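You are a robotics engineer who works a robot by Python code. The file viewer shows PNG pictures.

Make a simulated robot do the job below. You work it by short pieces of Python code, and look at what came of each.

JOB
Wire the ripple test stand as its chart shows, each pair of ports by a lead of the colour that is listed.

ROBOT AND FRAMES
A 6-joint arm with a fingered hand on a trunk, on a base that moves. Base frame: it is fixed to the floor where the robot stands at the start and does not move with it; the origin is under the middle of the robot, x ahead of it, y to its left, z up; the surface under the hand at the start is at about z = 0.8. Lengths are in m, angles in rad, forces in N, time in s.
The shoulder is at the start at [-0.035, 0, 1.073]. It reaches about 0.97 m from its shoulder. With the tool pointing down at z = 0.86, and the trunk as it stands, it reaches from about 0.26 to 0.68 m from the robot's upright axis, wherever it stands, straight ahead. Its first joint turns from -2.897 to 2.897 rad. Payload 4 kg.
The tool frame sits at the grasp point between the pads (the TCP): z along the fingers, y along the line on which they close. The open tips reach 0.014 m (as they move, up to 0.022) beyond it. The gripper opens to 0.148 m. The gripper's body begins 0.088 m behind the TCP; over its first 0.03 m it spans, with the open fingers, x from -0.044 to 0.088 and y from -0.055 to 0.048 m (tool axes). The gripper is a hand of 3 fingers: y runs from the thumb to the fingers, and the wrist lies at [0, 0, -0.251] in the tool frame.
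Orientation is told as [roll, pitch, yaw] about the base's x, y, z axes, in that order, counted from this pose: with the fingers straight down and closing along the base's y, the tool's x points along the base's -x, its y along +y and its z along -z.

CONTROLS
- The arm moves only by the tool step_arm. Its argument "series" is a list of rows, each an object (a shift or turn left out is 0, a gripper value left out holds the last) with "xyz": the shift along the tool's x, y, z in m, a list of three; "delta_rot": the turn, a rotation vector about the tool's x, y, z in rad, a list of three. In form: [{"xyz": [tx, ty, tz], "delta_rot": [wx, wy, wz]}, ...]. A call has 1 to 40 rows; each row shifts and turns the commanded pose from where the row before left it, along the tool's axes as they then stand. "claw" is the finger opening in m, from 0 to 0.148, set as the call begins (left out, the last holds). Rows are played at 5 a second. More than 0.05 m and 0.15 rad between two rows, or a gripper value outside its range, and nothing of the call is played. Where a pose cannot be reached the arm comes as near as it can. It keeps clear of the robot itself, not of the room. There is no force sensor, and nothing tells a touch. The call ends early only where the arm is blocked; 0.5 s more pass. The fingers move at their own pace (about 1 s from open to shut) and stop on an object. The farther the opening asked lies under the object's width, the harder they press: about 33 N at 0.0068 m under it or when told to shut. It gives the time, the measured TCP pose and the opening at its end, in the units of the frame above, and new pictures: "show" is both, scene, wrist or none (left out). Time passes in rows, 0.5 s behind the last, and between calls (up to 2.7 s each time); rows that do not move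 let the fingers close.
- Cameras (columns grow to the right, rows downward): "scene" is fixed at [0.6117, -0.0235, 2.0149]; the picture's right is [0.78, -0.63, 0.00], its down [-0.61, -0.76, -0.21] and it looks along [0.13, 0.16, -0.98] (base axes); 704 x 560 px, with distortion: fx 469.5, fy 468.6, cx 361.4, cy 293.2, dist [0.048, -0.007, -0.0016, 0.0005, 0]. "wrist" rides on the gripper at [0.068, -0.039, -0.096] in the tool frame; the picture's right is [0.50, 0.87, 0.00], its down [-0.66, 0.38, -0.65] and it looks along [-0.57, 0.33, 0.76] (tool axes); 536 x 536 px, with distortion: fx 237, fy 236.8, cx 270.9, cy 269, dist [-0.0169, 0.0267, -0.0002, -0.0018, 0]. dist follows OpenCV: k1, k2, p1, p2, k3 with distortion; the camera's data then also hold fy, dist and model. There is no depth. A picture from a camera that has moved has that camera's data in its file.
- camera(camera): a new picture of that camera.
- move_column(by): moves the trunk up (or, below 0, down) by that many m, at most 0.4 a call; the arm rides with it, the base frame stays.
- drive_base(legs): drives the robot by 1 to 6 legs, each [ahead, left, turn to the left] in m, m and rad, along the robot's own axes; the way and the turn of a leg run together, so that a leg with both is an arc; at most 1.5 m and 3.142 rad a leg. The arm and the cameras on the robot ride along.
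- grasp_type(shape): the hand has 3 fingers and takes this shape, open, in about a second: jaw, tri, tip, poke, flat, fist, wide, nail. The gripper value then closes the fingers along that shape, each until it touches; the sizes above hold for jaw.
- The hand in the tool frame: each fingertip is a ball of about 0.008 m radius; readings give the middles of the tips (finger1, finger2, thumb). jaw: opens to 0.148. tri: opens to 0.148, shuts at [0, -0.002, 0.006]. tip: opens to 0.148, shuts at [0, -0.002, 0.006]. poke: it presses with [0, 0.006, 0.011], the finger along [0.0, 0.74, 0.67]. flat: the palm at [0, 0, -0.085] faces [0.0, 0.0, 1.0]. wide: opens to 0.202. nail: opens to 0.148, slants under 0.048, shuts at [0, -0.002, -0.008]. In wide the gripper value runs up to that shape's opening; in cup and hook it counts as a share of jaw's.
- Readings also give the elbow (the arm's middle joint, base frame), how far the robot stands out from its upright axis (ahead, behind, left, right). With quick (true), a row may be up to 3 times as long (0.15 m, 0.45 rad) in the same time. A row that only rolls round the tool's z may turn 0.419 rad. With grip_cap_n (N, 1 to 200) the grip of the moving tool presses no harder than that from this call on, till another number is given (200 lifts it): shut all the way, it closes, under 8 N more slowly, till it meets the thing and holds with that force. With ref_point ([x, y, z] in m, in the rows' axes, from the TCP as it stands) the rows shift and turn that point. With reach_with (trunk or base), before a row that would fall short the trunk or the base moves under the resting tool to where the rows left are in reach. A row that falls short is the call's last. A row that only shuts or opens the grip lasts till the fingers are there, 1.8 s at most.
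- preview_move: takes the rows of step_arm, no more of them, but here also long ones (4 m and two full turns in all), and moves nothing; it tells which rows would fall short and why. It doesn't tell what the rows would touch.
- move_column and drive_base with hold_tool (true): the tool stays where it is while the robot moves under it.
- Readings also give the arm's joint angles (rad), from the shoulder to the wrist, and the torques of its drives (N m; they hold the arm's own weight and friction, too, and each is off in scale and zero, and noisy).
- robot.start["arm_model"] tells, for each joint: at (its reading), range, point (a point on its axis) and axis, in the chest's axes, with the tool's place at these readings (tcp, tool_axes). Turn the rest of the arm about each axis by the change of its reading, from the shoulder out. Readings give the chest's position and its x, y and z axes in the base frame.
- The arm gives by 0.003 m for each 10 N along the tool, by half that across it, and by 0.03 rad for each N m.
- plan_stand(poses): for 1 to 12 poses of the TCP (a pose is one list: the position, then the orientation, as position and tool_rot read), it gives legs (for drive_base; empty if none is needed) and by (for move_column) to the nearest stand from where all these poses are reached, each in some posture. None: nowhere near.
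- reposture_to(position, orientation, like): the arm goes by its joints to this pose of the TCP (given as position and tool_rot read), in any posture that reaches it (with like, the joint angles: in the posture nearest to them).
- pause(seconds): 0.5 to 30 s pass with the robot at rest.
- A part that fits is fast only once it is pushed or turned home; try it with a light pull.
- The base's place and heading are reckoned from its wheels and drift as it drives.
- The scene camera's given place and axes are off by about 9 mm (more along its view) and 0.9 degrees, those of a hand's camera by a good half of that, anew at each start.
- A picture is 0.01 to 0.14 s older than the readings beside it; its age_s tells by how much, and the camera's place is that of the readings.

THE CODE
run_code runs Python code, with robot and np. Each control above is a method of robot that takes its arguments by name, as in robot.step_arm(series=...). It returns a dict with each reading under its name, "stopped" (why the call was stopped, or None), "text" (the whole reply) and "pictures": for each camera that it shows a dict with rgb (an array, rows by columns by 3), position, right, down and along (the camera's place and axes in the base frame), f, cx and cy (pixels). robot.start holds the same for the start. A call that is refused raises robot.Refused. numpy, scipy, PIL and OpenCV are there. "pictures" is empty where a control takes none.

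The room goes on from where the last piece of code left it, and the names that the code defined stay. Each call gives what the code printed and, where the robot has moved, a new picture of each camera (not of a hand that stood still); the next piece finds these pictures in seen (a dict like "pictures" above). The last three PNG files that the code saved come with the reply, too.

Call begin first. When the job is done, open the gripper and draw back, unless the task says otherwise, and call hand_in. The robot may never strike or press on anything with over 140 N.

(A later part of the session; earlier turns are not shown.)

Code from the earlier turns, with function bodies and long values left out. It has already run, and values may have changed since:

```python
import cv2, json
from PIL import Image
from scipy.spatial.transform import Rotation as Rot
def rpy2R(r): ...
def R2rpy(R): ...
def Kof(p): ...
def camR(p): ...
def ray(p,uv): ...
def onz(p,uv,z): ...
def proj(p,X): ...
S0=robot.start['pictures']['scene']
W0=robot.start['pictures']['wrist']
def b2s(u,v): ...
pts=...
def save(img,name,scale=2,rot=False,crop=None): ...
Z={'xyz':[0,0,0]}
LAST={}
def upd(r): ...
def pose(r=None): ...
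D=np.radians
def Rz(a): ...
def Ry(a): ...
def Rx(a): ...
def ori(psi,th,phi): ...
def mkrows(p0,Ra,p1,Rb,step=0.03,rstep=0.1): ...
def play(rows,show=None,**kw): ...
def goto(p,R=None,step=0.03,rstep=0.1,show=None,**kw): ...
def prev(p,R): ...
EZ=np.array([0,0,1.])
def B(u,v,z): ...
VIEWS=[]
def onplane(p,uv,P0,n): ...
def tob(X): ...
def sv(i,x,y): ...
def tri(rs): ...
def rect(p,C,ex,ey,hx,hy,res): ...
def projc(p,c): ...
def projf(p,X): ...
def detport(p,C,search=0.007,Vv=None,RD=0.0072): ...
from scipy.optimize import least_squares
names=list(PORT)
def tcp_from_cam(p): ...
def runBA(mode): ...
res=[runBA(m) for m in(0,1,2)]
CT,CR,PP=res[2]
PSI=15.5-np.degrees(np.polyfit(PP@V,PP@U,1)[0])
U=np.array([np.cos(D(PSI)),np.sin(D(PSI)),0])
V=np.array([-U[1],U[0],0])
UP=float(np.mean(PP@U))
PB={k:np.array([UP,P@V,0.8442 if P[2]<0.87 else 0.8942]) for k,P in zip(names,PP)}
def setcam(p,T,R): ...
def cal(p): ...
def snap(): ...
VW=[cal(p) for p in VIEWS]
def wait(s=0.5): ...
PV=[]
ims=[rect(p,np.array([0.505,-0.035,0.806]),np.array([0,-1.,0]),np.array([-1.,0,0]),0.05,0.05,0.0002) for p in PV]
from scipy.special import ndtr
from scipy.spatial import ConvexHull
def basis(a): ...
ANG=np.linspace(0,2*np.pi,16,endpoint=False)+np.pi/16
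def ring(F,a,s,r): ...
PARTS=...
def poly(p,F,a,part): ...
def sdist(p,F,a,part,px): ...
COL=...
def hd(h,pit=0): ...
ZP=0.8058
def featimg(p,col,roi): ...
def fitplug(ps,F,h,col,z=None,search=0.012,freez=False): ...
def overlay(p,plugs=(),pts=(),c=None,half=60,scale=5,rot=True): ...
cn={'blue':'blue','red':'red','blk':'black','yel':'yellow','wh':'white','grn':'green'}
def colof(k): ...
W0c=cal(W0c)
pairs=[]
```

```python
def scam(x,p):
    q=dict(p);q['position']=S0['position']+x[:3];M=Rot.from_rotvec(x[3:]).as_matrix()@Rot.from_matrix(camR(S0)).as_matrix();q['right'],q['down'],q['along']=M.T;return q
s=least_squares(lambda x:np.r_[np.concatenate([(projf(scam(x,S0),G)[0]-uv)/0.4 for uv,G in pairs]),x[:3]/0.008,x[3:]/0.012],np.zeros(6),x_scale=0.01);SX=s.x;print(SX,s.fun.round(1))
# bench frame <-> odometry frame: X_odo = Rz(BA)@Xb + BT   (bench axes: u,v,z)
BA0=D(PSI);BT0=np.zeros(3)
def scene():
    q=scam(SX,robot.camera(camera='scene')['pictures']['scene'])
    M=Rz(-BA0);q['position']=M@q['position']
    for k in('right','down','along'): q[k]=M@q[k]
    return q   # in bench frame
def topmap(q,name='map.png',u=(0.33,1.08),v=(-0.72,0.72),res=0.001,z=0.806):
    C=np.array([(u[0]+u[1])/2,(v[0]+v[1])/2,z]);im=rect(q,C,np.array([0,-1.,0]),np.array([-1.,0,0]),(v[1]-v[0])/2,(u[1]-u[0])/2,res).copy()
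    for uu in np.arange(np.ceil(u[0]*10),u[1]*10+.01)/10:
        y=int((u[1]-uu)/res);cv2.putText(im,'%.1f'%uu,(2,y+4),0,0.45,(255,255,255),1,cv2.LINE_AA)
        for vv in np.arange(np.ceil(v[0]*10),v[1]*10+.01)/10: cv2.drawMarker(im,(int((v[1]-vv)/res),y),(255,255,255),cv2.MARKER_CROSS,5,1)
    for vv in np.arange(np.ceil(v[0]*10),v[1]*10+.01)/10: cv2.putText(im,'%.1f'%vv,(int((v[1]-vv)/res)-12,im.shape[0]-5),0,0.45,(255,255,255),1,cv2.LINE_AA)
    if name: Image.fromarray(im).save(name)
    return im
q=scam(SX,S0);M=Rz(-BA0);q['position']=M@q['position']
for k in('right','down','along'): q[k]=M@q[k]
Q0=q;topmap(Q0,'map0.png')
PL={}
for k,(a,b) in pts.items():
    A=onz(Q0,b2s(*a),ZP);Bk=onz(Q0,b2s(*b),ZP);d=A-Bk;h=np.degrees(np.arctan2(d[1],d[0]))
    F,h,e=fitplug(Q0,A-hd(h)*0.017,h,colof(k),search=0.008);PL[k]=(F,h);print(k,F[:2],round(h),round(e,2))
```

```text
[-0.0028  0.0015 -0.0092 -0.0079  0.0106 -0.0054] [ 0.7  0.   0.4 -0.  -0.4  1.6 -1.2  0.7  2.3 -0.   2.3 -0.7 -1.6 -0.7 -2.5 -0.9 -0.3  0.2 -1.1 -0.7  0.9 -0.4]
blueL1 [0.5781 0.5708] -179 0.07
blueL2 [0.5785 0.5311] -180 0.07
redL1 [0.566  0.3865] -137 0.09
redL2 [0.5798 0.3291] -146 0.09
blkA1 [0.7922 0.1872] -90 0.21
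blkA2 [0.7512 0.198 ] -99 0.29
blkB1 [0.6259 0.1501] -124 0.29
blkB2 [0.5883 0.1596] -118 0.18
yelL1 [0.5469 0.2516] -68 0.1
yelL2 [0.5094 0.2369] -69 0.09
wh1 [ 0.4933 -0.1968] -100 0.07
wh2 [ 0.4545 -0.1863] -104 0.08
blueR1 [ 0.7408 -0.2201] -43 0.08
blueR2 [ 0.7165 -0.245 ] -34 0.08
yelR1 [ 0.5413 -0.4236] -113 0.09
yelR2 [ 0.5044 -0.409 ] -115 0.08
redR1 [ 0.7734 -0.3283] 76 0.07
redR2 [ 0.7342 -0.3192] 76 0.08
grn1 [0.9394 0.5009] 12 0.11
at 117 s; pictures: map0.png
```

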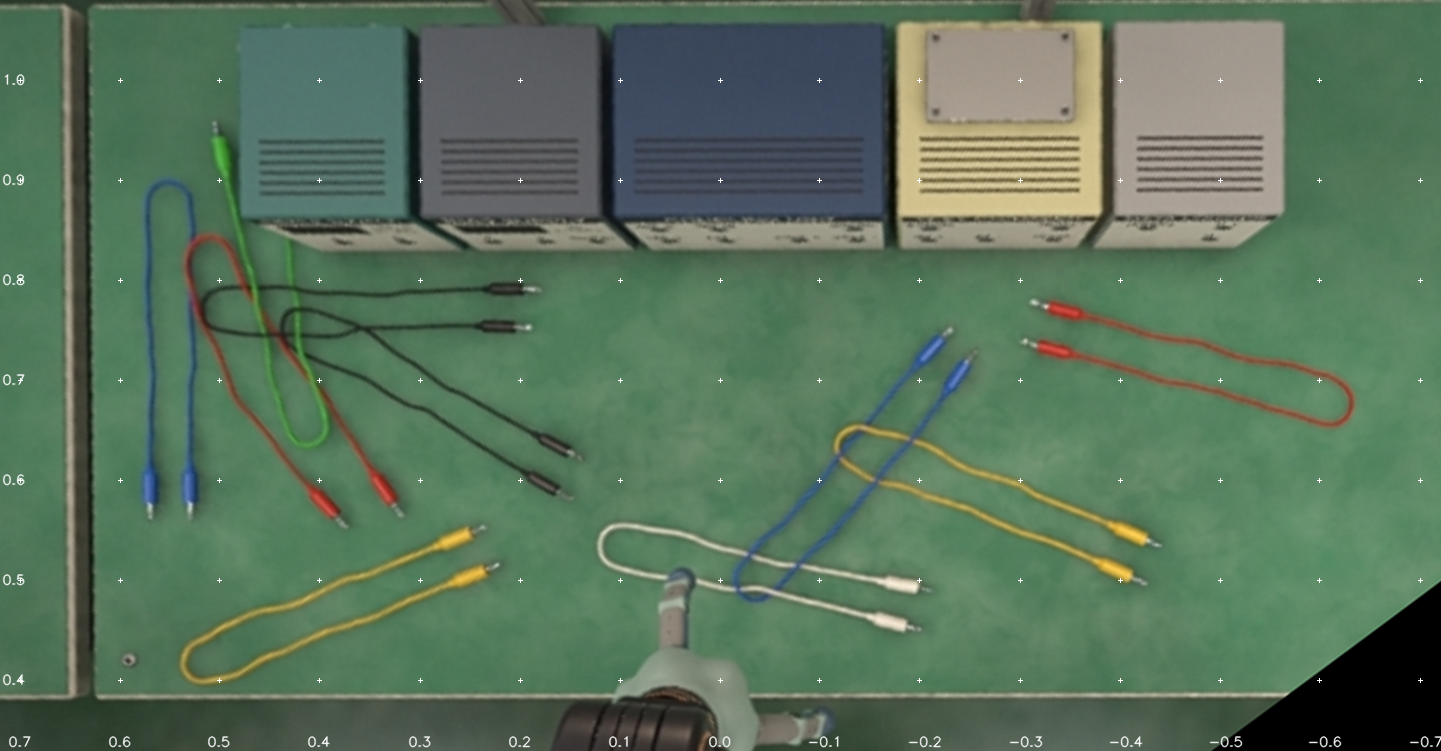

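```python
REG={'a':BA0,'t':np.zeros(3)}   # X_odo = Rz(a) Xb + t
def o2b(p,R): M=Rz(-REG['a']);return M@(p-REG['t']),M@R
def poseo(r=None):
    r=r or LAST;return np.array(r['position']),rpy2R(r['tool_rot'])
def pose(r=None): return o2b(*poseo(r))
def calb(p,r):
    p=dict(p);tp,tR=poseo(r);b=tcp_from_cam(p);T=(tp+b[0])/2;R=Rot.from_matrix([tR,b[1]]).mean().as_matrix()
    p['To'],p['Ro']=T,R;return setcam(p,*o2b(T,R))
def snap():
    r=robot.camera(camera='wrist');return calb(r['pictures']['wrist'],LAST)
U=np.array([1.,0,0]);V=np.array([0,1.,0]);PORT={k:b.copy() for k,b in PB.items()}
def portobs(p,search=0.007,skip=()):
    return {k:d[0] for k,C in PORT.items() if k not in skip and (d:=detport(p,C,search))}
def register(ps,search=0.02,guess=None):
    O=[portobs(p,search) for p in ps];print([list(o) for o in O])
    def f(x):
        a=REG['a']+x[0];t=REG['t']+np.r_[x[1:3],0];out=[]
        for i,(p,o) in enumerate(zip(ps,O)):
            e=x[3+6*i:9+6*i];M=Rz(-a);q=setcam(dict(p),M@(p['To']-t)+e[:3],Rot.from_rotvec(e[3:]).as_matrix()@M@p['Ro'])
            out+=[(projf(q,PORT[k])[0]-uv)/0.1 for k,uv in o.items()]+[e[:3]/0.0005,e[3:]/0.001]
        return np.concatenate(out)
    s=least_squares(f,np.zeros(3+6*len(ps)),x_scale=0.001,loss='soft_l1');print('reg',s.x[:3],'cost',round(s.cost,1),s.x[3:].reshape(-1,6)*1000)
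    REG['a']+=s.x[0];REG['t']=REG['t']+np.r_[s.x[1:3],0]
    for p in ps: setcam(p,*o2b(p['To'],p['Ro']))
def basepose():
    x,y,h=LAST['robot x, y, heading'];b=Rz(-REG['a'])@(np.array([x,y,0])-REG['t']);return b[0],b[1],h-REG['a']
def drive_to(u,v,h=0.,**kw):
    bu,bv,bh=basepose();legs=[]
    if abs(h-bh)>0.01: legs.append([0,0,float(h-bh)]);bh=h
    d=Rz(-bh)@np.array([u-bu,v-bv,0]);legs.append([float(d[0]),float(d[1]),0])
    r=upd(robot.drive_base(legs=legs,**kw));print('drive',r['stopped'],np.round(basepose(),3));return r
p0,R_=pose();goto(p0+[0,0,0.14],R_,0.04)
goto([0.55,-0.1,1.02],ori(-10,25,150),0.04,0.12,claw=0.148)
r=drive_to(0,-0.22);print(r['text'])
ps=[]
for (u,v,z,h,th) in [(0.66,-0.32,0.95,-5,25),(0.68,-0.12,0.94,0,25)]:
    goto([u,v,z],ori(h,th,150),0.04,0.12);wait();ps.append(snap())
register(ps);print(basepose())
```

```text
drive None [-0.    -0.223 -0.005]
clock: 123.4
position: [0.5849, -0.0231, 1.0191]
tool_rot: [0.223, -0.369, -0.208]
opening: 0.1474
shape: jaw
fingertips: [[0.071, 0.0408, 0.0056], [-0.0699, 0.0406, 0.0057], [0.0002, -0.0829, 0.0062]]
joint angles: [-0.082, 0.225, 0.0, 1.751, -0.014, 0.569, -1.056]
joint torques: [-0.02, -16.84, -0.05, -7.7, -0.03, -0.64, -0.02]
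elbow: [0.1932, -0.1649, 1.4039]
trunk travel left (down, up): [-0.225, 0.092]
robot x, y, heading: [0.0579, -0.2155, 0.259]
stands out: [0.646, 0.302, 0.332, 0.26]
chest position: [-0.0037, -0.2282, 1.0772]
chest axes: [[0.9524, 0.254, -0.1686], [-0.2578, 0.9662, -0.0004], [0.1628, 0.0439, 0.9857]]
goto err [0.001  0.0025 0.003 ] 0.005
[['OUT-', 'SHUNT', 'TC_E', 'IN_+', 'IN_-', 'SEN+', 'SEN-', 'AMPS', 'V_+', 'V_-'], ['AC_A', 'AC_B', 'DC_+', 'DC_-', 'OUT+', 'OUT-', 'SHUNT', 'TC_E', 'IN_+', 'IN_-']]
reg [-0.0001 -0.0009 -0.0001] cost 7.4 [[-0.1815  0.707   0.4873 -0.2356 -0.5563  0.1265]
 [ 0.1815 -0.707   0.0282 -0.6629 -0.3429  0.0483]]
(np.float64(0.000690628868657494), np.float64(-0.22355383844551044), np.float64(-0.00448134286323687))
at 128 s; pictures: scene, wrist
```

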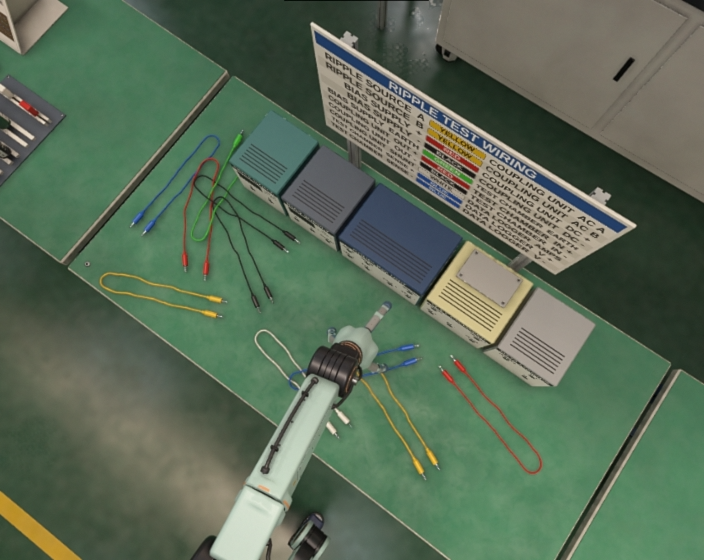

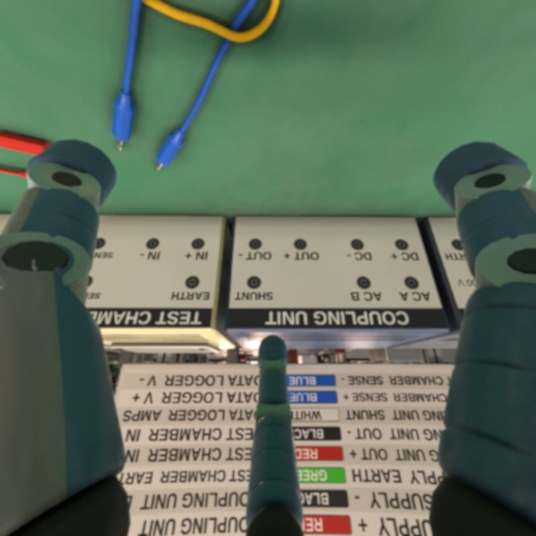

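```python
TH=50;PH=30
ft=np.array([np.cos(D(PH)),np.sin(D(PH)),0]);zt=np.array([0,0,1.])
PINCH=-0.008*ft+0.006*zt
def gpose(P,h,th=None):
    R=ori(h,TH if th is None else th,PH);return np.array(P)-R@PINCH,R
goto([0.66,-0.08,0.95],ori(0,25,90),0.04,0.12,claw=0.012)
goto(*gpose([0.70,-0.02,0.88],0),0.04,0.12)
print(LAST['joint angles'])
goto(*gpose([0.70,-0.02,0.815],0),0.02)
def shift(d,n=1,R=None,**kw):
    R=pose()[1] if R is None else R
    return play([{'xyz':(R.T@np.array(d,float)/n).tolist()}]*n,**kw)
def refine(p,search=0.007,skip=()):
    o=portobs(p,search,skip)
    if len(o)==0: p['nport']=0;return p
    T0,Ra=p['T'],p['R']
    def f(e):
        q=setcam(dict(p),T0+e[:3],Rot.from_rotvec(e[3:]).as_matrix()@Ra)
        return np.concatenate([(projf(q,PORT[k])[0]-uv)/0.08 for k,uv in o.items()]+[e[:3]/0.0007,e[3:]/0.0012])
    s=least_squares(f,np.zeros(6),x_scale=0.001,loss='soft_l1');e=s.x
    q=setcam(dict(p),T0+e[:3],Rot.from_rotvec(e[3:]).as_matrix()@Ra);q['nport']=len(o);q['e']=e;q['obs']=o;return q
def look(): return refine(snap())
ref=None;TT=[]
for i in range(10):
    p=look();TT.append(p);g=p['rgb'].astype(float).mean(2)
    if ref is None: ref=g
    print(i,(p['T']+p['R']@PINCH),p['nport'],LAST['joint torques'][1::2],LAST['fingertips'][1:],round(np.abs(g-ref)[235:290,120:240].mean(),2))
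    shift([0,0,-0.001])
```

```text
goto err [ 0.0016 -0.0027 -0.0027] 0.008
goto err [-0.0029  0.001   0.0032] 0.055
[-0.354, 0.712, 0.0, 1.511, -1.819, 0.297, 3.016]
goto err [-0.0001  0.0006  0.0533] 0.049
0 [ 0.6993 -0.0187  0.8675] 4 [-23.82, -6.78, 0.08] [[-0.012, 0.007, 0.0053], [-0.001, -0.0145, 0.0047]] 0.0
1 [ 0.6994 -0.0186  0.8663] 4 [-23.62, -7.53, 0.16] [[-0.012, 0.007, 0.0053], [-0.001, -0.0145, 0.0047]] 11.92
2 [ 0.6995 -0.0185  0.8653] 4 [-23.4, -7.43, 0.13] [[-0.012, 0.007, 0.0053], [-0.001, -0.0145, 0.0047]] 7.79
3 [ 0.6994 -0.0183  0.8642] 5 [-23.37, -7.33, 0.1] [[-0.012, 0.007, 0.0053], [-0.001, -0.0145, 0.0047]] 20.56
4 [ 0.6995 -0.0183  0.8632] 5 [-23.13, -7.36, 0.11] [[-0.012, 0.007, 0.0053], [-0.001, -0.0145, 0.0047]] 6.12
5 [ 0.6995 -0.0183  0.8623] 5 [-23.46, -6.95, 0.15] [[-0.012, 0.007, 0.0053], [-0.001, -0.0145, 0.0047]] 2.88
6 [ 0.6994 -0.0183  0.8613] 5 [-23.32, -7.06, 0.18] [[-0.012, 0.007, 0.0053], [-0.001, -0.0145, 0.0047]] 6.78
7 [ 0.6995 -0.0183  0.8603] 5 [-23.78, -6.9, 0.1] [[-0.012, 0.007, 0.0053], [-0.001, -0.0145, 0.0047]] 11.85
8 [ 0.6995 -0.0183  0.8594] 5 [-23.46, -7.14, 0.11] [[-0.012, 0.007, 0.0053], [-0.001, -0.0145, 0.0047]] 5.95
9 [ 0.6996 -0.0183  0.8585] 5 [-23.49, -7.06, 0.17] [[-0.012, 0.007, 0.0053], [-0.001, -0.0145, 0.0047]] 7.09
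at 139 s; pictures: scene, wrist
```

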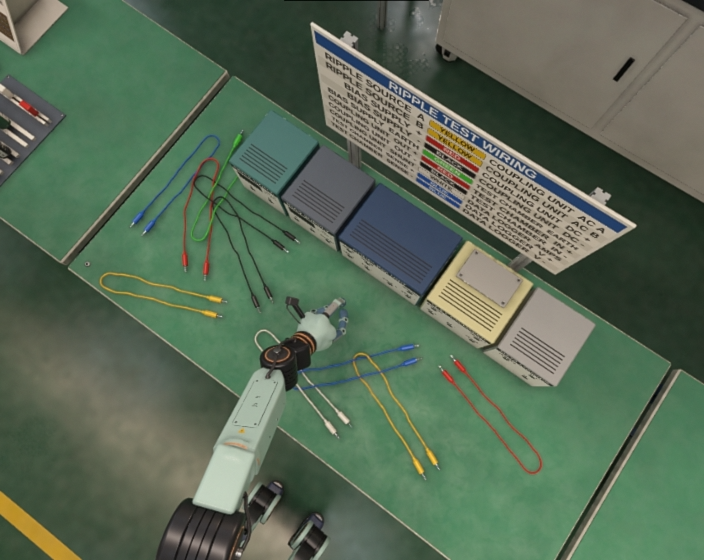

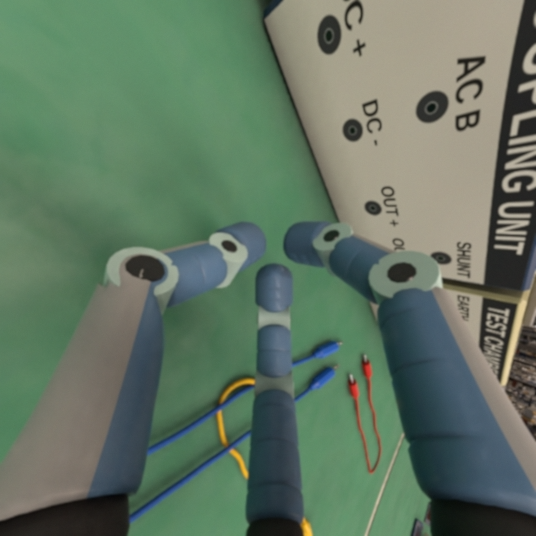

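```python
AM=robot.start['arm_model'];JI=[0,1,3,4,5,6]
AT=np.array(AM['at']);PT=np.array(AM['point']);AX=np.array(AM['axis']);RG=np.array(AM['range'])
TA=np.array(AM['tool_axes']).T;TC=np.array(AM['tcp'])
def chest(r=None):
    r=r or LAST;return o2b(np.array(r['chest position']),Rot.from_matrix(np.array(r['chest axes']).T).as_matrix())
def fk(q,ch):
    R=np.eye(3);t=np.zeros(3);ax=[];pt=[]
    for j in JI:
        a=AX[j]/np.linalg.norm(AX[j]);ax.append(R@a);pt.append(R@PT[j]+t)
        M=Rot.from_rotvec(a*(q[j]-AT[j])).as_matrix();t=t+R@(PT[j]-M@PT[j]);R=R@M
    cp,cRm=ch
    return cp+cRm@(R@TC+t),cRm@R@TA,np.array(ax)@cRm.T,cp+np.array(pt)@cRm.T
def jac(q,ch):
    p,R,ax,pt=fk(q,ch);return p,R,np.vstack([np.cross(ax,p-pt).T,ax.T])
def ik(p,R,q0,ch,it=40):
    q=np.array(q0,float)
    for i in range(it):
        a,A,J=jac(q,ch);e=np.r_[p-a,Rot.from_matrix(R@A.T).as_rotvec()]
        if np.linalg.norm(e)<1e-4: break
        dq=np.linalg.solve(J.T@J+1e-5*np.eye(6),J.T@e);q[JI]+=dq*min(1,0.4/np.abs(dq).max())
    return q,np.linalg.norm(e)
print(fk(LAST['joint angles'],chest())[0],pose()[0])
goto([0.66,-0.10,0.98],ori(0,20,90),0.03,0.1)
print(LAST['joint angles'])
goto([0.55,-0.2,1.05],ori(0,0,90),0.03,0.1)
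for by in(-0.07,-0.07,-0.07):
    r=upd(robot.move_column(by=by,hold_tool=True));c=chest();print(r['stopped'],c[0],np.degrees(Rot.from_matrix(c[1]).as_rotvec()),r['stands out'],r['trunk travel left (down, up)'],r['joint angles'],pose()[0],basepose())
```

```text
[ 0.7019 -0.0195  0.8696] [ 0.7037 -0.0195  0.8689]
goto err [-0.0029  0.0007 -0.0018] 0.009
[-0.209, 0.585, 0.0, 1.241, -0.133, 0.805, 0.272]
None [-0.0646 -0.2201  1.0127] [ 0.0161 11.188  -0.1561] [0.597, 0.315, 0.331, 0.26] [-0.155, 0.162] [-0.044, 0.391, 0.0, 1.082, -0.014, 1.473, 0.038] [ 0.5504 -0.2     1.051 ] (np.float64(0.000690628868657494), np.float64(-0.22355383844551044), np.float64(-0.00448134286323687))
None [-0.0566 -0.2201  0.9409] [ 0.019  12.8053 -0.1562] [0.596, 0.317, 0.331, 0.26] [-0.085, 0.232] [-0.047, 0.361, 0.0, 0.874, -0.016, 1.682, 0.038] [ 0.5499 -0.2003  1.0521] (np.float64(0.000690628868657494), np.float64(-0.22355383844551044), np.float64(-0.00448134286323687))
None [-0.0396 -0.2206  0.8678] [ 0.0184 14.0705 -0.1577] [0.596, 0.309, 0.331, 0.26] [-0.015, 0.302] [-0.052, 0.403, 0.0, 0.536, -0.019, 1.958, 0.038] [ 0.5503 -0.2004  1.0517] (np.float64(0.000690628868657494), np.float64(-0.22355383844551044), np.float64(-0.00448134286323687))
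at 149 s; pictures: scene, wrist
```

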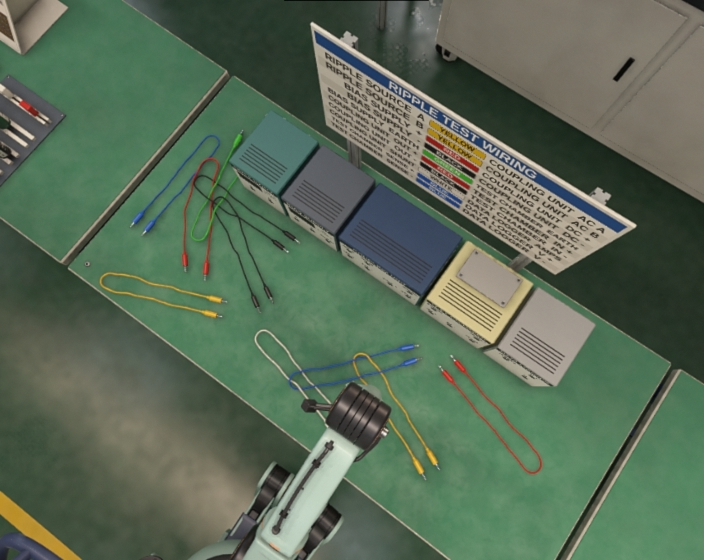

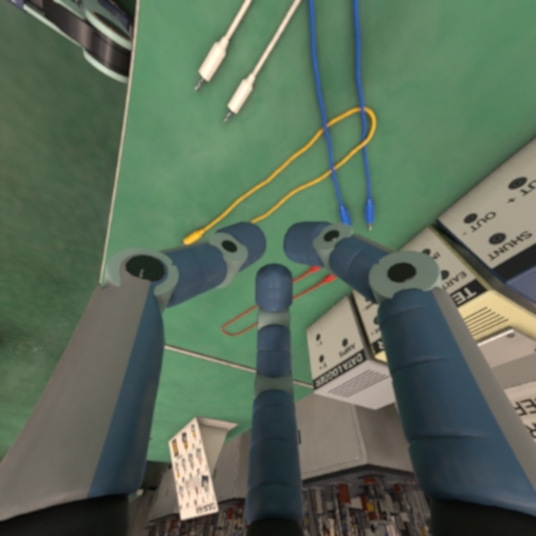

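```python
def pathq(p1,R1,q=None,ch=None,p0=None,Ra=None,n=25):
    q=np.array(LAST['joint angles'] if q is None else q,float);ch=chest() if ch is None else ch
    if p0 is None: p0,Ra=fk(q,ch)[:2]
    rv=Rot.from_matrix(Ra.T@R1).as_rotvec();Q=[];E=0
    for s in np.linspace(0,1,n+1)[1:]:
        q,e=ik(p0+(p1-p0)*s,Ra@Rot.from_rotvec(rv*s).as_matrix(),q,ch);Q.append(q);E=max(E,e)
    Q=np.array(Q);marg=np.minimum(Q-RG[:,0],RG[:,1]-Q)[:,JI].min()
    return q,marg,E,np.abs(Q[:,5]).min()
for name,P,h in [('ins',[.805,-.22,.846],0),('ins',[.805,-.479,.846],0),('ins',[.805,0.04,.846],0),('ins',[.805,-.2,.896],0),('ins',[.805,0.11,.896],0),('blue',[.70,-.23,.808],-34),('red',[.73,-.34,.808],76),('yel',[.55,-.40,.808],-113),('wh',[.46,-.16,.808],-104),('n',[.6,-.22,.808],0),('n',[.6,-.22,.808],30),('n',[.6,-.22,.808],-30)]:
    q,m,e,s=pathq(*gpose(P,h));print(name,P,h,q[JI].round(2),round(m,2),round(e,3),round(s,2))
```

```text
ins [0.805, -0.22, 0.846] 0 [-0.    0.52  1.16 -0.01  0.34  1.05] 0.12 0.0 0.34
ins [0.805, -0.479, 0.846] 0 [0.42 0.73 0.8  0.67 0.64 0.28] 0.12 0.0 0.64
ins [0.805, 0.04, 0.846] 0 [-0.43  0.74  0.79 -0.67  0.65  1.81] 0.12 0.0 0.65
ins [0.805, -0.2, 0.896] 0 [-0.04  0.49  1.07 -0.08  0.46  1.13] 0.11 0.0 0.46
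ins [0.805, 0.11, 0.896] 0 [-0.54  1.06  0.03 -0.53  1.07  1.58] -0.01 0.024 0.93
blue [0.7, -0.23, 0.808] -34 [-0.19  0.39  1.53 -1.22  0.65  2.71] 0.16 0.0 0.57
red [0.73, -0.34, 0.808] 76 [ 0.44  1.18  0.03  0.95  1.8  -0.54] -0.0 0.063 1.62
yel [0.55, -0.4, 0.808] -113 [ 0.    0.59  1.15 -0.78  1.58  3.18] -0.18 0.0 1.19
wh [0.46, -0.16, 0.808] -104 [-0.48  0.44  1.47 -0.71  1.69  3.54] -0.54 0.0 1.25
n [0.6, -0.22, 0.808] 0 [-0.01  0.07  2.06  3.16  0.11 -2.11] -0.3 0.0 0.04
n [0.6, -0.22, 0.808] 30 [ 0.23  0.16  1.94  1.48  0.59 -0.9 ] 0.15 0.0 0.59
n [0.6, -0.22, 0.808] -30 [-0.24  0.16  1.94 -1.48  0.6   3.  ] 0.0 0.0 0.48
at 149 s; pictures: none, as the robot has not moved
```

```python
def go(p,R=None,step=0.03,rstep=0.1,**kw):
    R=pose()[1] if R is None else R;p=np.array(p,float)
    q,m,e,s=pathq(p,R)
    if m<0.02 or e>0.002 or s<0.15: raise RuntimeError(f'bad path q={q.round(2)} marg={m:.2f} err={e:.3f} sing={s:.2f}')
    return goto(p,R,step,rstep,**kw)
go(*gpose([0.74,-0.10,0.93],0,45),0.03,0.1)
go(*gpose([0.76,-0.10,0.835],0),0.02)
go(*gpose([0.76,-0.10,0.814],0),0.01)
def fingfeat(p):
    g=p['rgb'].astype(float).mean(2);out=[]
    for (cx,cy) in FD:
        x0,y0=int(round(cx)),int(round(cy));w=g[y0-9:y0+10,x0-11:x0+12];lo=w.min();hi=np.percentile(w,75)
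        m=(w<lo+0.5*(hi-lo)).astype(np.uint8);n,lab=cv2.connectedComponents(m);k=lab[np.unravel_index(w.argmin(),w.shape)];mm=cv2.dilate((lab==k).astype(np.uint8),np.ones((3,3)))
        ww=np.clip((lo+0.7*(hi-lo)-w)/(0.5*(hi-lo)),0,1)*mm;gy,gx=np.mgrid[-9:10,-11:12];out.append([x0+(ww*gx).sum()/ww.sum(),y0+(ww*gy).sum()/ww.sum()])
    return np.array(out)
FD=[(229,246),(331,236)]
TT=[]
for i in range(10):
    p=look();TT.append(p)
    print(i,(p['T']+p['R']@PINCH),p['nport'],LAST['joint torques'][1::2],LAST['fingertips'][1:],fingfeat(p).round(2).ravel())
    if i<9: shift([0,0,-0.001])
```

```text
goto err [ 0.0003  0.0009 -0.0032] 0.003
0 [ 0.7587 -0.0999  0.8127] 3 [-22.45, -8.28, -0.79] [[-0.012, 0.007, 0.0053], [-0.001, -0.0145, 0.0047]] [228.94 245.76 330.61 235.3 ]
1 [ 0.7585 -0.0999  0.812 ] 3 [-22.03, -8.31, -0.8] [[-0.012, 0.007, 0.0053], [-0.001, -0.0145, 0.0047]] [228.95 245.75 330.6  235.3 ]
2 [ 0.7585 -0.0999  0.8109] 3 [-21.92, -8.45, -0.85] [[-0.012, 0.007, 0.0053], [-0.001, -0.0145, 0.0047]] [228.96 245.76 330.62 235.3 ]
3 [ 0.7585 -0.0999  0.8098] 3 [-22.27, -7.98, -0.84] [[-0.012, 0.007, 0.0053], [-0.001, -0.0145, 0.0047]] [228.97 245.77 330.63 235.29]
4 [ 0.7583 -0.0998  0.8088] 3 [-21.89, -8.21, -0.85] [[-0.012, 0.007, 0.0053], [-0.001, -0.0145, 0.0047]] [228.95 245.74 330.62 235.28]
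5 [ 0.7585 -0.0998  0.8077] 2 [-22.41, -7.85, -0.76] [[-0.012, 0.007, 0.0053], [-0.001, -0.0145, 0.0047]] [229.1  245.82 330.62 235.25]
6 [ 0.7584 -0.0998  0.8075] 2 [-20.91, -7.24, -0.5] [[-0.012, 0.007, 0.0053], [-0.001, -0.0145, 0.0047]] [229.4  246.04 330.63 235.27]
7 [ 0.7582 -0.0997  0.8073] 2 [-20.4, -6.71, -0.48] [[-0.012, 0.007, 0.0053], [-0.0002, -0.0134, 0.0067]] [229.8  246.4  330.62 235.26]
8 [ 0.7582 -0.0995  0.8069] 2 [-18.53, -5.58, -0.14] [[-0.012, 0.007, 0.0053], [-0.0006, -0.0131, 0.0055]] [229.68 246.81 330.64 235.26]
9 [ 0.7577 -0.0989  0.8067] 2 [-18.01, -4.52, 0.1] [[-0.012, 0.007, 0.0053], [-0.0006, -0.012, 0.0052]] [231.43 247.29 330.62 235.27]
at 159 s; pictures: scene, wrist
```

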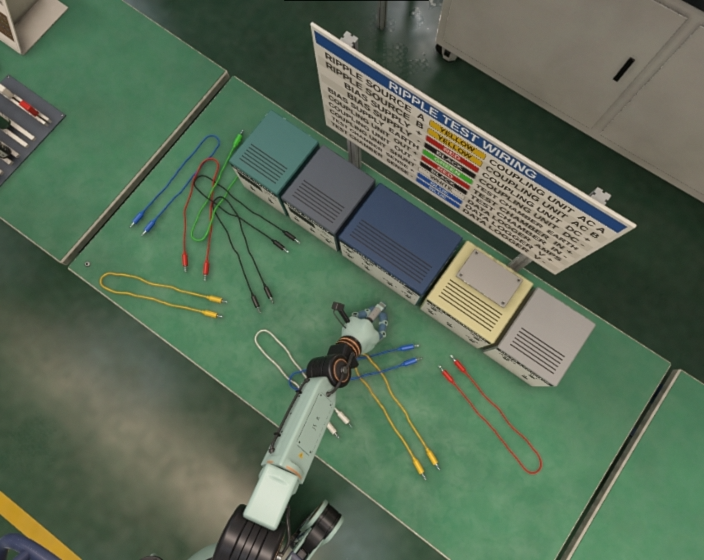

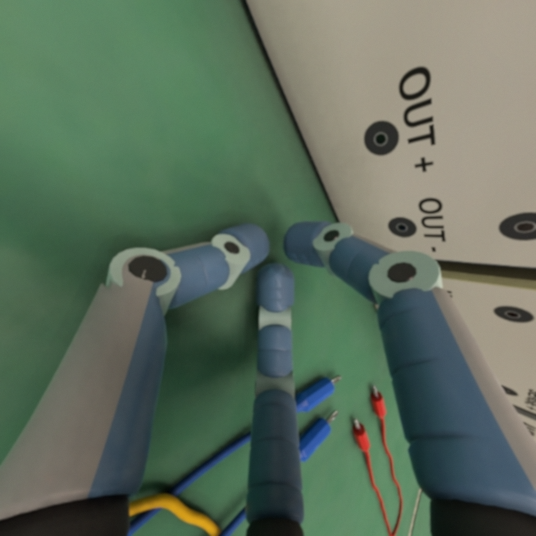

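```python
def rel(p,T,R,step=0.02,rstep=0.08,**kw):
    return play(mkrows(p['T'],p['R'],np.array(T,float),R,step,rstep),**kw)
def servo(T,R,tol=0.0003,n=3,step=0.02):
    for i in range(n):
        p=look();e=T-p['T'];er=np.linalg.norm(Rot.from_matrix(p['R'].T@R).as_rotvec())
        if np.linalg.norm(e)<tol and er<0.006: return p
        rel(p,T,R,step)
    return look()
shift([0,0,0.06],3)
F,h=PL['blueR2'];a=hd(h)
GB=0.025
T,R=gpose(F-GB*a+[0,0,0.005],h)
go(T-0.05*R[:,2]+[0,0,0.01],R,claw=0.024)
wait();p=look()
F,h,e=fitplug(p,F,h,'blue');print(F,h,e,p['nport'],LAST['joint angles'])
save(overlay(p,[(F,hd(h))],half=70,scale=5,rot=False),'o1.png',1)
```

```text
[ 0.7166 -0.2465  0.8058] -35.16938675335198 0.21978244194988034 6 [-0.258, 0.269, 0.0, 1.606, -1.173, 0.724, 2.69]
at 162 s; pictures: scene, wrist, o1.png
```

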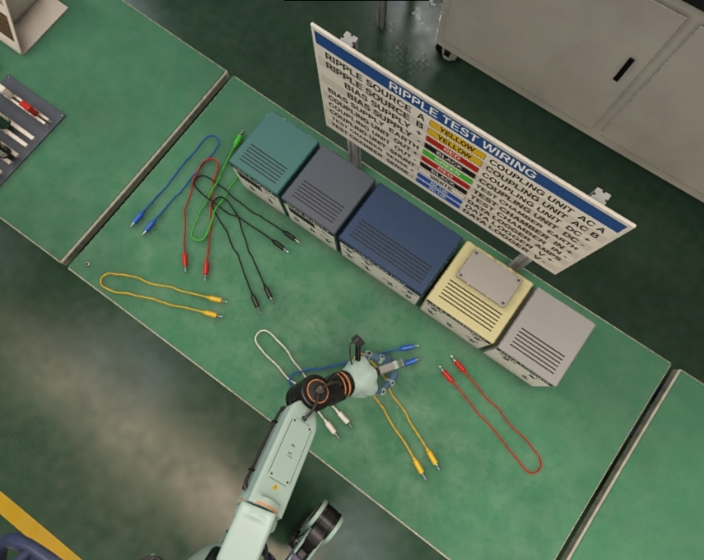

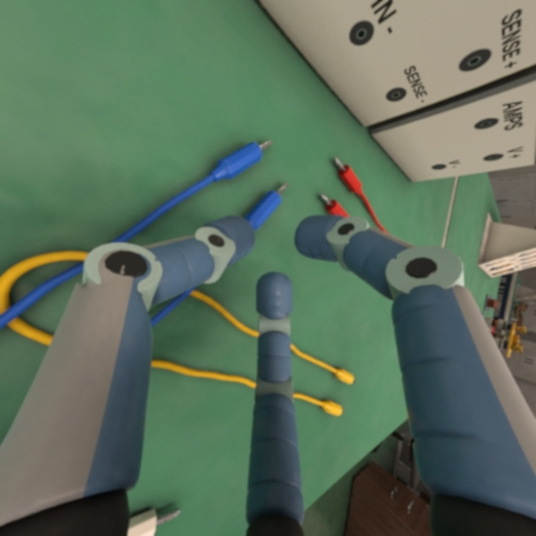

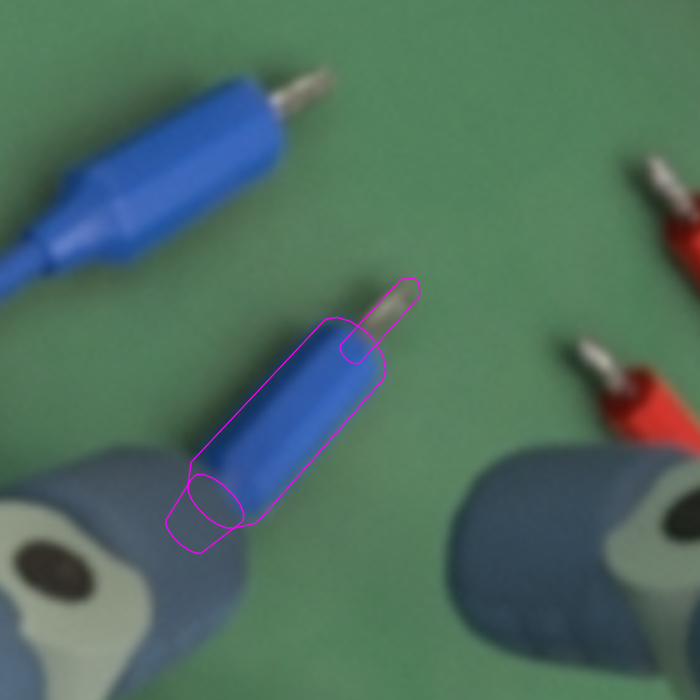

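```python
def viewpose(F,h):
    a=hd(h);l=np.cross(EZ,a);T,R=gpose(F-GB*a+[0,0,0.005],h);return T-0.04*a+0.04*EZ-0.03*l,R
go(*viewpose(F,h));wait();p=look()
F,h,e=fitplug(p,F,h,'blue');print(F,h,e,p['nport'])
o1=overlay(p,[(F,hd(h))],half=50,scale=5,rot=False)
a=hd(h);P=F-GB*a
P[2]=0.826;rel(p,*gpose(P,h));p=look()
P[2]=0.8125;p=servo(*gpose(P,h));print(p['T']+p['R']@PINCH,P,LAST['joint torques'])
o2=overlay(p,[(F,hd(h))],c=(275,240),half=50,scale=5,rot=False)
save(np.hstack([o1,o2]),'o2.png',1)
```

```text
goto err [-0.0005 -0.0022 -0.0023] 0.003
[ 0.7176 -0.2471  0.8058] -34.97213868473581 0.11710849595770587 4
[ 0.6971 -0.2329  0.8123] [ 0.6971 -0.2328  0.8125] [-0.66, -20.05, -0.25, -8.01, -0.49, -0.1, 0.0]
at 166 s; pictures: scene, wrist, o2.png
```

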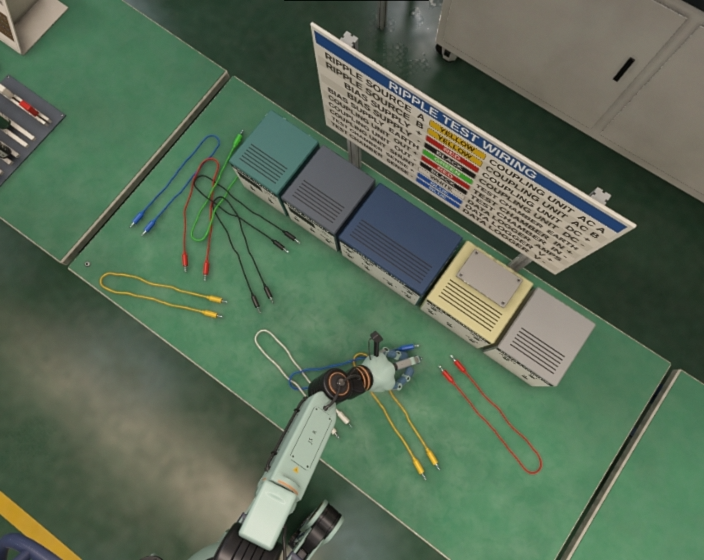

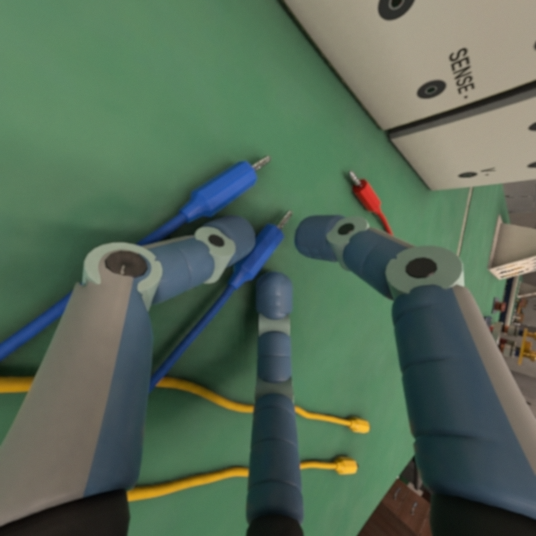

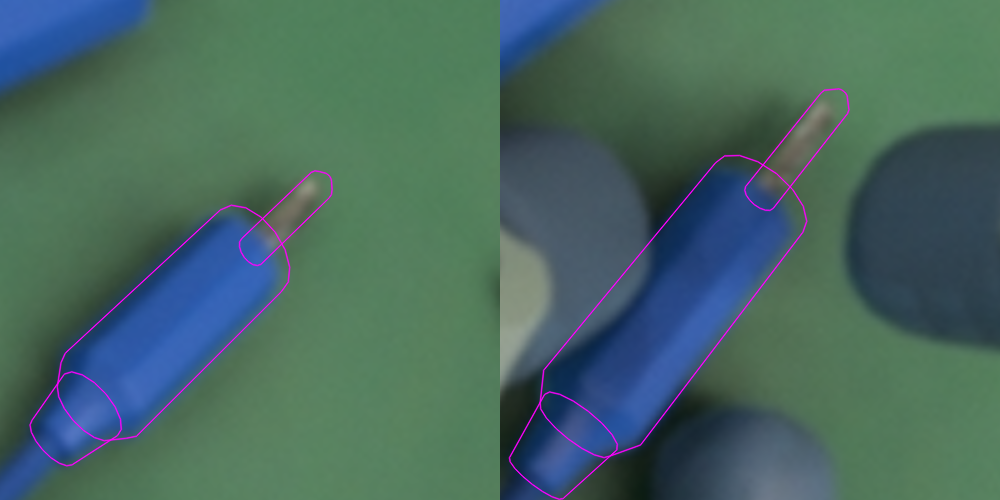

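```python
ims=[];GV=[p]
def st(tag):
    p=look();GV.append(p);ims.append(overlay(p,[(F,hd(h))],c=(275,240),half=50,scale=4,rot=False))
    print(tag,p['T']+p['R']@PINCH,LAST['opening'],LAST['fingertips'],LAST['joint torques'][1::2]);return p
shift([0,0,-0.003],3,claw=0.019);st('019')
shift([0,0,-0.001],3,claw=0.015);st('015')
play([Z]*3,claw=0.011);st('011')
play([Z]*3,claw=0.007);st('007')
save(np.hstack(ims),'o3.png',1)
```

```text
019 [ 0.6968 -0.233   0.8099] 0.018 [[0.0154, 0.0087, 0.0064], [-0.0157, 0.0086, 0.0058], [-0.0001, -0.0178, 0.006]] [-20.39, -7.4, -0.23]
015 [ 0.6969 -0.2328  0.8098] 0.0124 [[0.0065, 0.0034, 0.0029], [-0.0102, 0.0058, 0.0041], [0.0, -0.0131, 0.0045]] [-20.75, -7.61, -0.14]
011 [ 0.6968 -0.2328  0.8099] 0.0113 [[0.0075, 0.005, 0.0046], [-0.0089, 0.0071, 0.0047], [0.0005, -0.0117, 0.0054]] [-19.01, -6.63, -0.25]
007 [ 0.6963 -0.2324  0.8096] 0.0091 [[0.0037, 0.0014, 0.0011], [-0.0078, 0.0067, 0.0052], [0.0001, -0.0108, 0.0049]] [-20.29, -7.35, -0.13]
at 171 s; pictures: scene, wrist, o3.png
```

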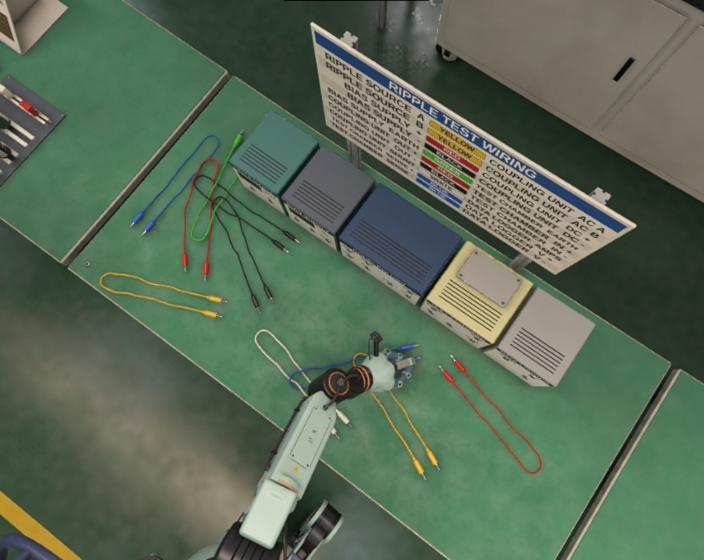

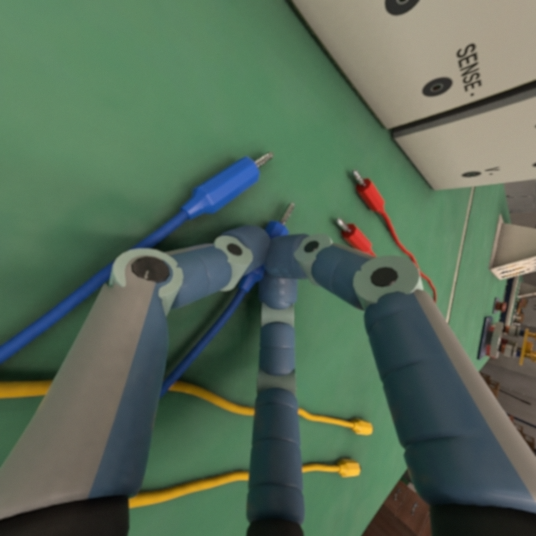

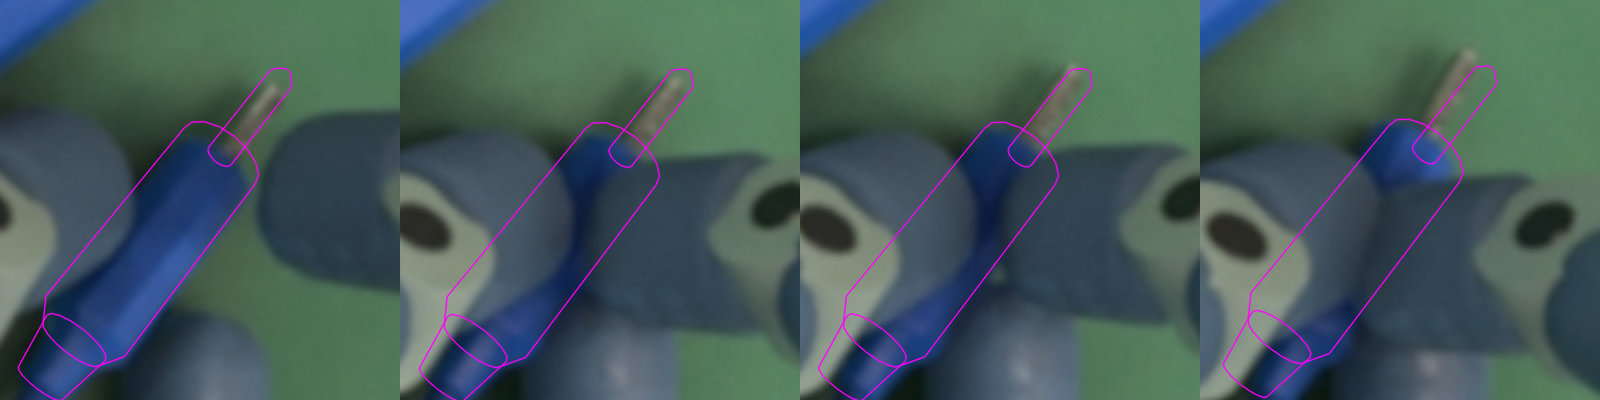

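```python
ims=[]
for dz in(0.003,0.004,0.008,0.015):
    shift([0,0,dz],2);st('up')
save(np.hstack(ims),'o4.png',1)
```

```text
up [ 0.696  -0.2324  0.8122] 0.0103 [[0.0052, 0.003, 0.0028], [-0.0104, 0.0059, 0.0054], [-0.0001, -0.012, 0.0044]] [-20.78, -7.91, -0.14]
up [ 0.6958 -0.2324  0.8161] 0.0095 [[0.0083, 0.0055, 0.0047], [-0.009, 0.0048, 0.005], [-0.0001, -0.012, 0.0044]] [-20.55, -8.0, -0.2]
up [ 0.6962 -0.2325  0.8244] 0.008 [[0.0107, 0.0054, 0.0055], [-0.0098, 0.0065, 0.0056], [-0.0005, -0.0122, 0.0064]] [-20.66, -8.09, -0.17]
up [ 0.6967 -0.2329  0.8386] 0.008 [[0.0107, 0.0054, 0.0055], [-0.0098, 0.0065, 0.0056], [-0.0005, -0.0122, 0.0064]] [-20.31, -8.18, -0.25]
at 175 s; pictures: scene, wrist, o4.png
```

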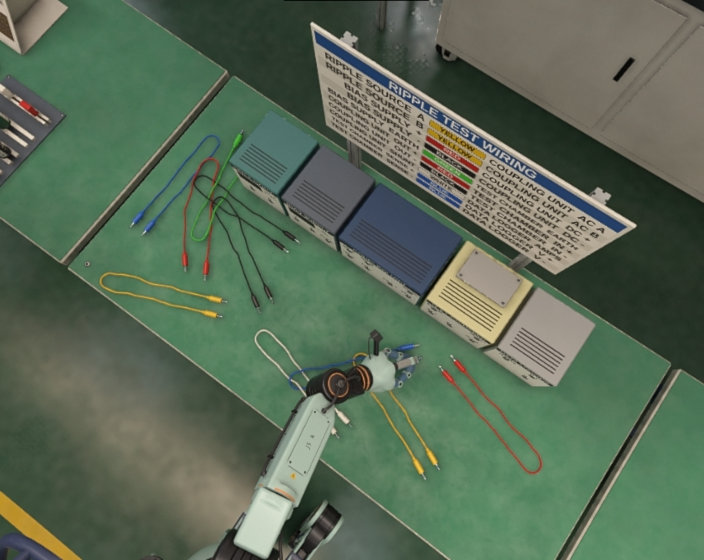

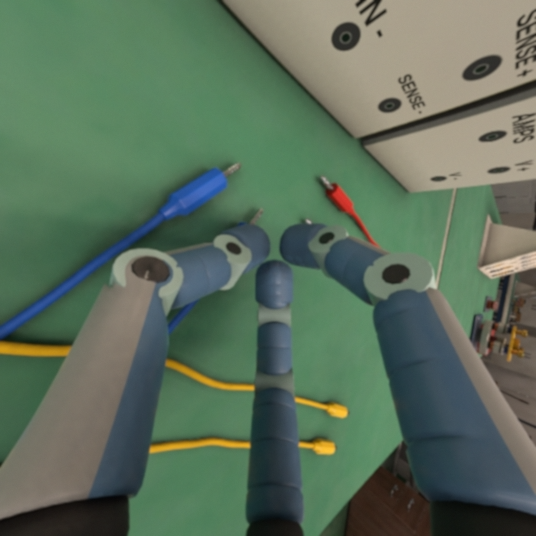

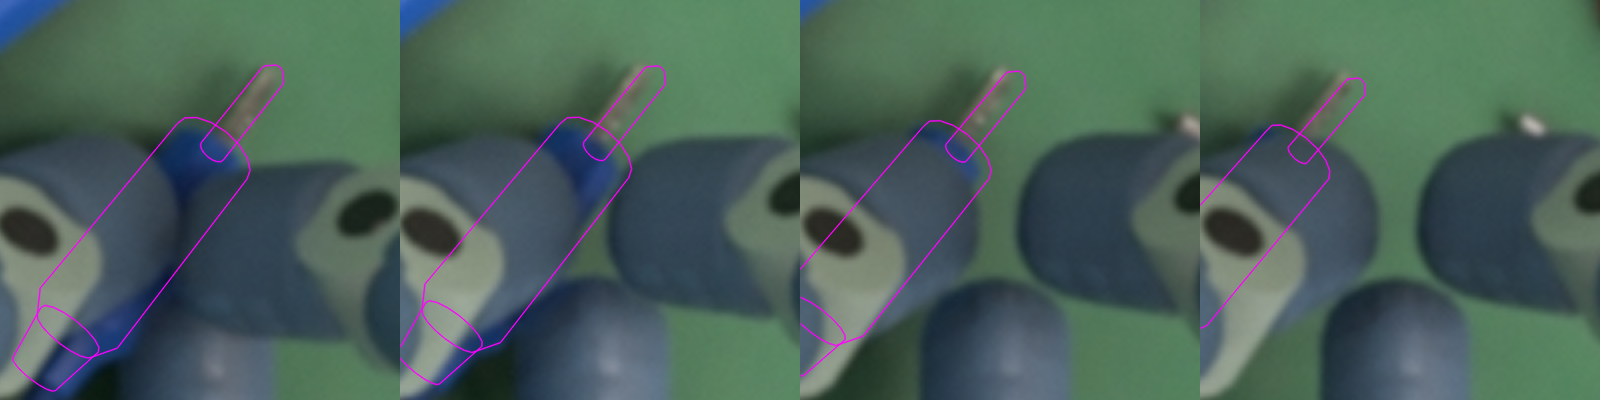

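```python
pc=setcam(dict(p),np.zeros(3),np.eye(3))
for nm,az,side,uvs in [('thumb',270,1,[(229,245.8),(143.5,266.5)]),('f1',30,-1,[(330.6,235.3),(401,271)])]:
    er=np.array([np.cos(D(az)),np.sin(D(az)),0]);et=np.array([-er[1],er[0],0])*side
    for uv,w in zip(uvs,(0.007,0.009)):
        X=onplane(pc,uv,et*w,et);print(nm,round(X@er,4),round(X[2],4))
# close-up of the neighbour plug for its cross-section
save(np.hstack([GV[0]['rgb'][140:240,175:285],GV[-1]['rgb'][140:240,145:255]]),'nb.png',7)
```

```text
thumb 0.0243 -0.0104
thumb 0.0464 -0.0385
f1 0.0306 -0.0073
f1 0.0454 -0.0392
at 175 s; pictures: nb.png
```

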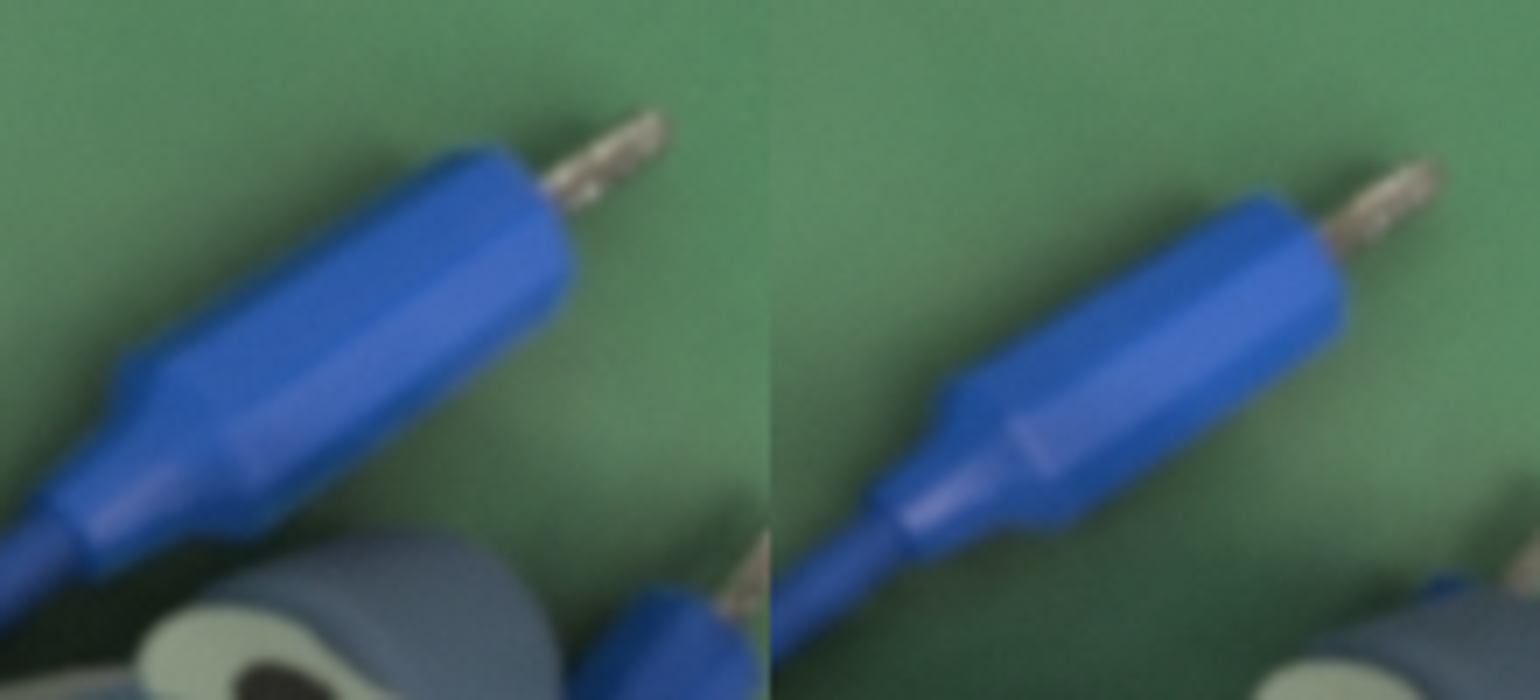

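```python
def setparts(r,L,Lr,rr=0.0031):
    PARTS['body']=[(0,r),(-L,r),(-L-.003,.0042)];PARTS['rel']=[(-L-.002,.0044),(-Lr,rr)];PARTS['cab']=[(-Lr+.001,.0021),(-Lr-.01,.0021)]
def shapefit(ps,F,h,col):
    data=[]
    for p in ps:
        a=hd(h);pl=np.vstack([poly(p,F,a,k)[0] for k in('body','rel')]);x0,y0=(pl.min(0)-6).astype(int);x1,y1=(pl.max(0)+6).astype(int)
        gx,gy=np.meshgrid(np.arange(x0,x1),np.arange(y0,y1));px=np.c_[gx.ravel(),gy.ravel()].astype(float)
        sd=np.minimum(sdist(p,F,a,'body',px),sdist(p,F,a,'rel',px));m=(sd<4)&(sdist(p,F,a,'pin',px)>1);px=px[m]
        roi=(px[:,1].astype(int),px[:,0].astype(int));f=featimg(p,col,roi)[roi];lv=np.percentile(f[sd[m]<0],35);data.append((p,px,np.clip(f/lv,0,1)))
    def rf(x):
        setparts(.006+x[4]*1e-3,.031+x[5]*1e-3,.041+x[6]*1e-3,.0031+x[7]*1e-3);a=hd(h+x[3]);G=F+x[:3]*1e-3
        return np.r_[np.concatenate([ndtr(-np.min([sdist(p,G,a,k,px) for k in('body','rel','cab')],0)/0.9)-f for p,px,f in data]),x[2]*0.5]
    s=least_squares(rf,np.zeros(8),jac=lambda x:np.array([(rf(x+d)-rf(x-d))/0.1 for d in np.eye(8)*0.05]).T,max_nfev=20)
    print(F+s.x[:3]*1e-3,h+s.x[3],s.x[4:]+[6,31,41,3.1],s.fun.std());return F+s.x[:3]*1e-3,h+s.x[3]
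shapefit(PV,np.array([.4864,-.0617,.8058]),-89.4,'white');shapefit(PV,np.array([.527,-.0628,.8058]),-85,'white')
setparts(.006,.031,.041)
F1,h1,e=fitplug(GV[-1],PL['blueR1'][0],-43,'blue');F1,h1=shapefit([GV[-1],GV[-2],ps[1]],F1,h1,'blue')
save(np.hstack([overlay(q,[(F1,hd(h1))],half=50,scale=6,rot=False) for q in(GV[0],GV[-1])]),'o5.png',1)
```

```text
[ 0.4863 -0.0608  0.8048] -89.41526720480829 [ 6.3915 29.9026 40.3956  2.789 ] 0.09672225689782334
[ 0.527  -0.0619  0.805 ] -84.86685686070139 [ 6.1957 29.9775 40.9079  2.7059] 0.09913533998892185
[ 0.7412 -0.2211  0.8043] -43.46575687654931 [ 6.333  29.8265 40.166   2.7596] 0.07231675903854402
at 175 s; pictures: o5.png
```

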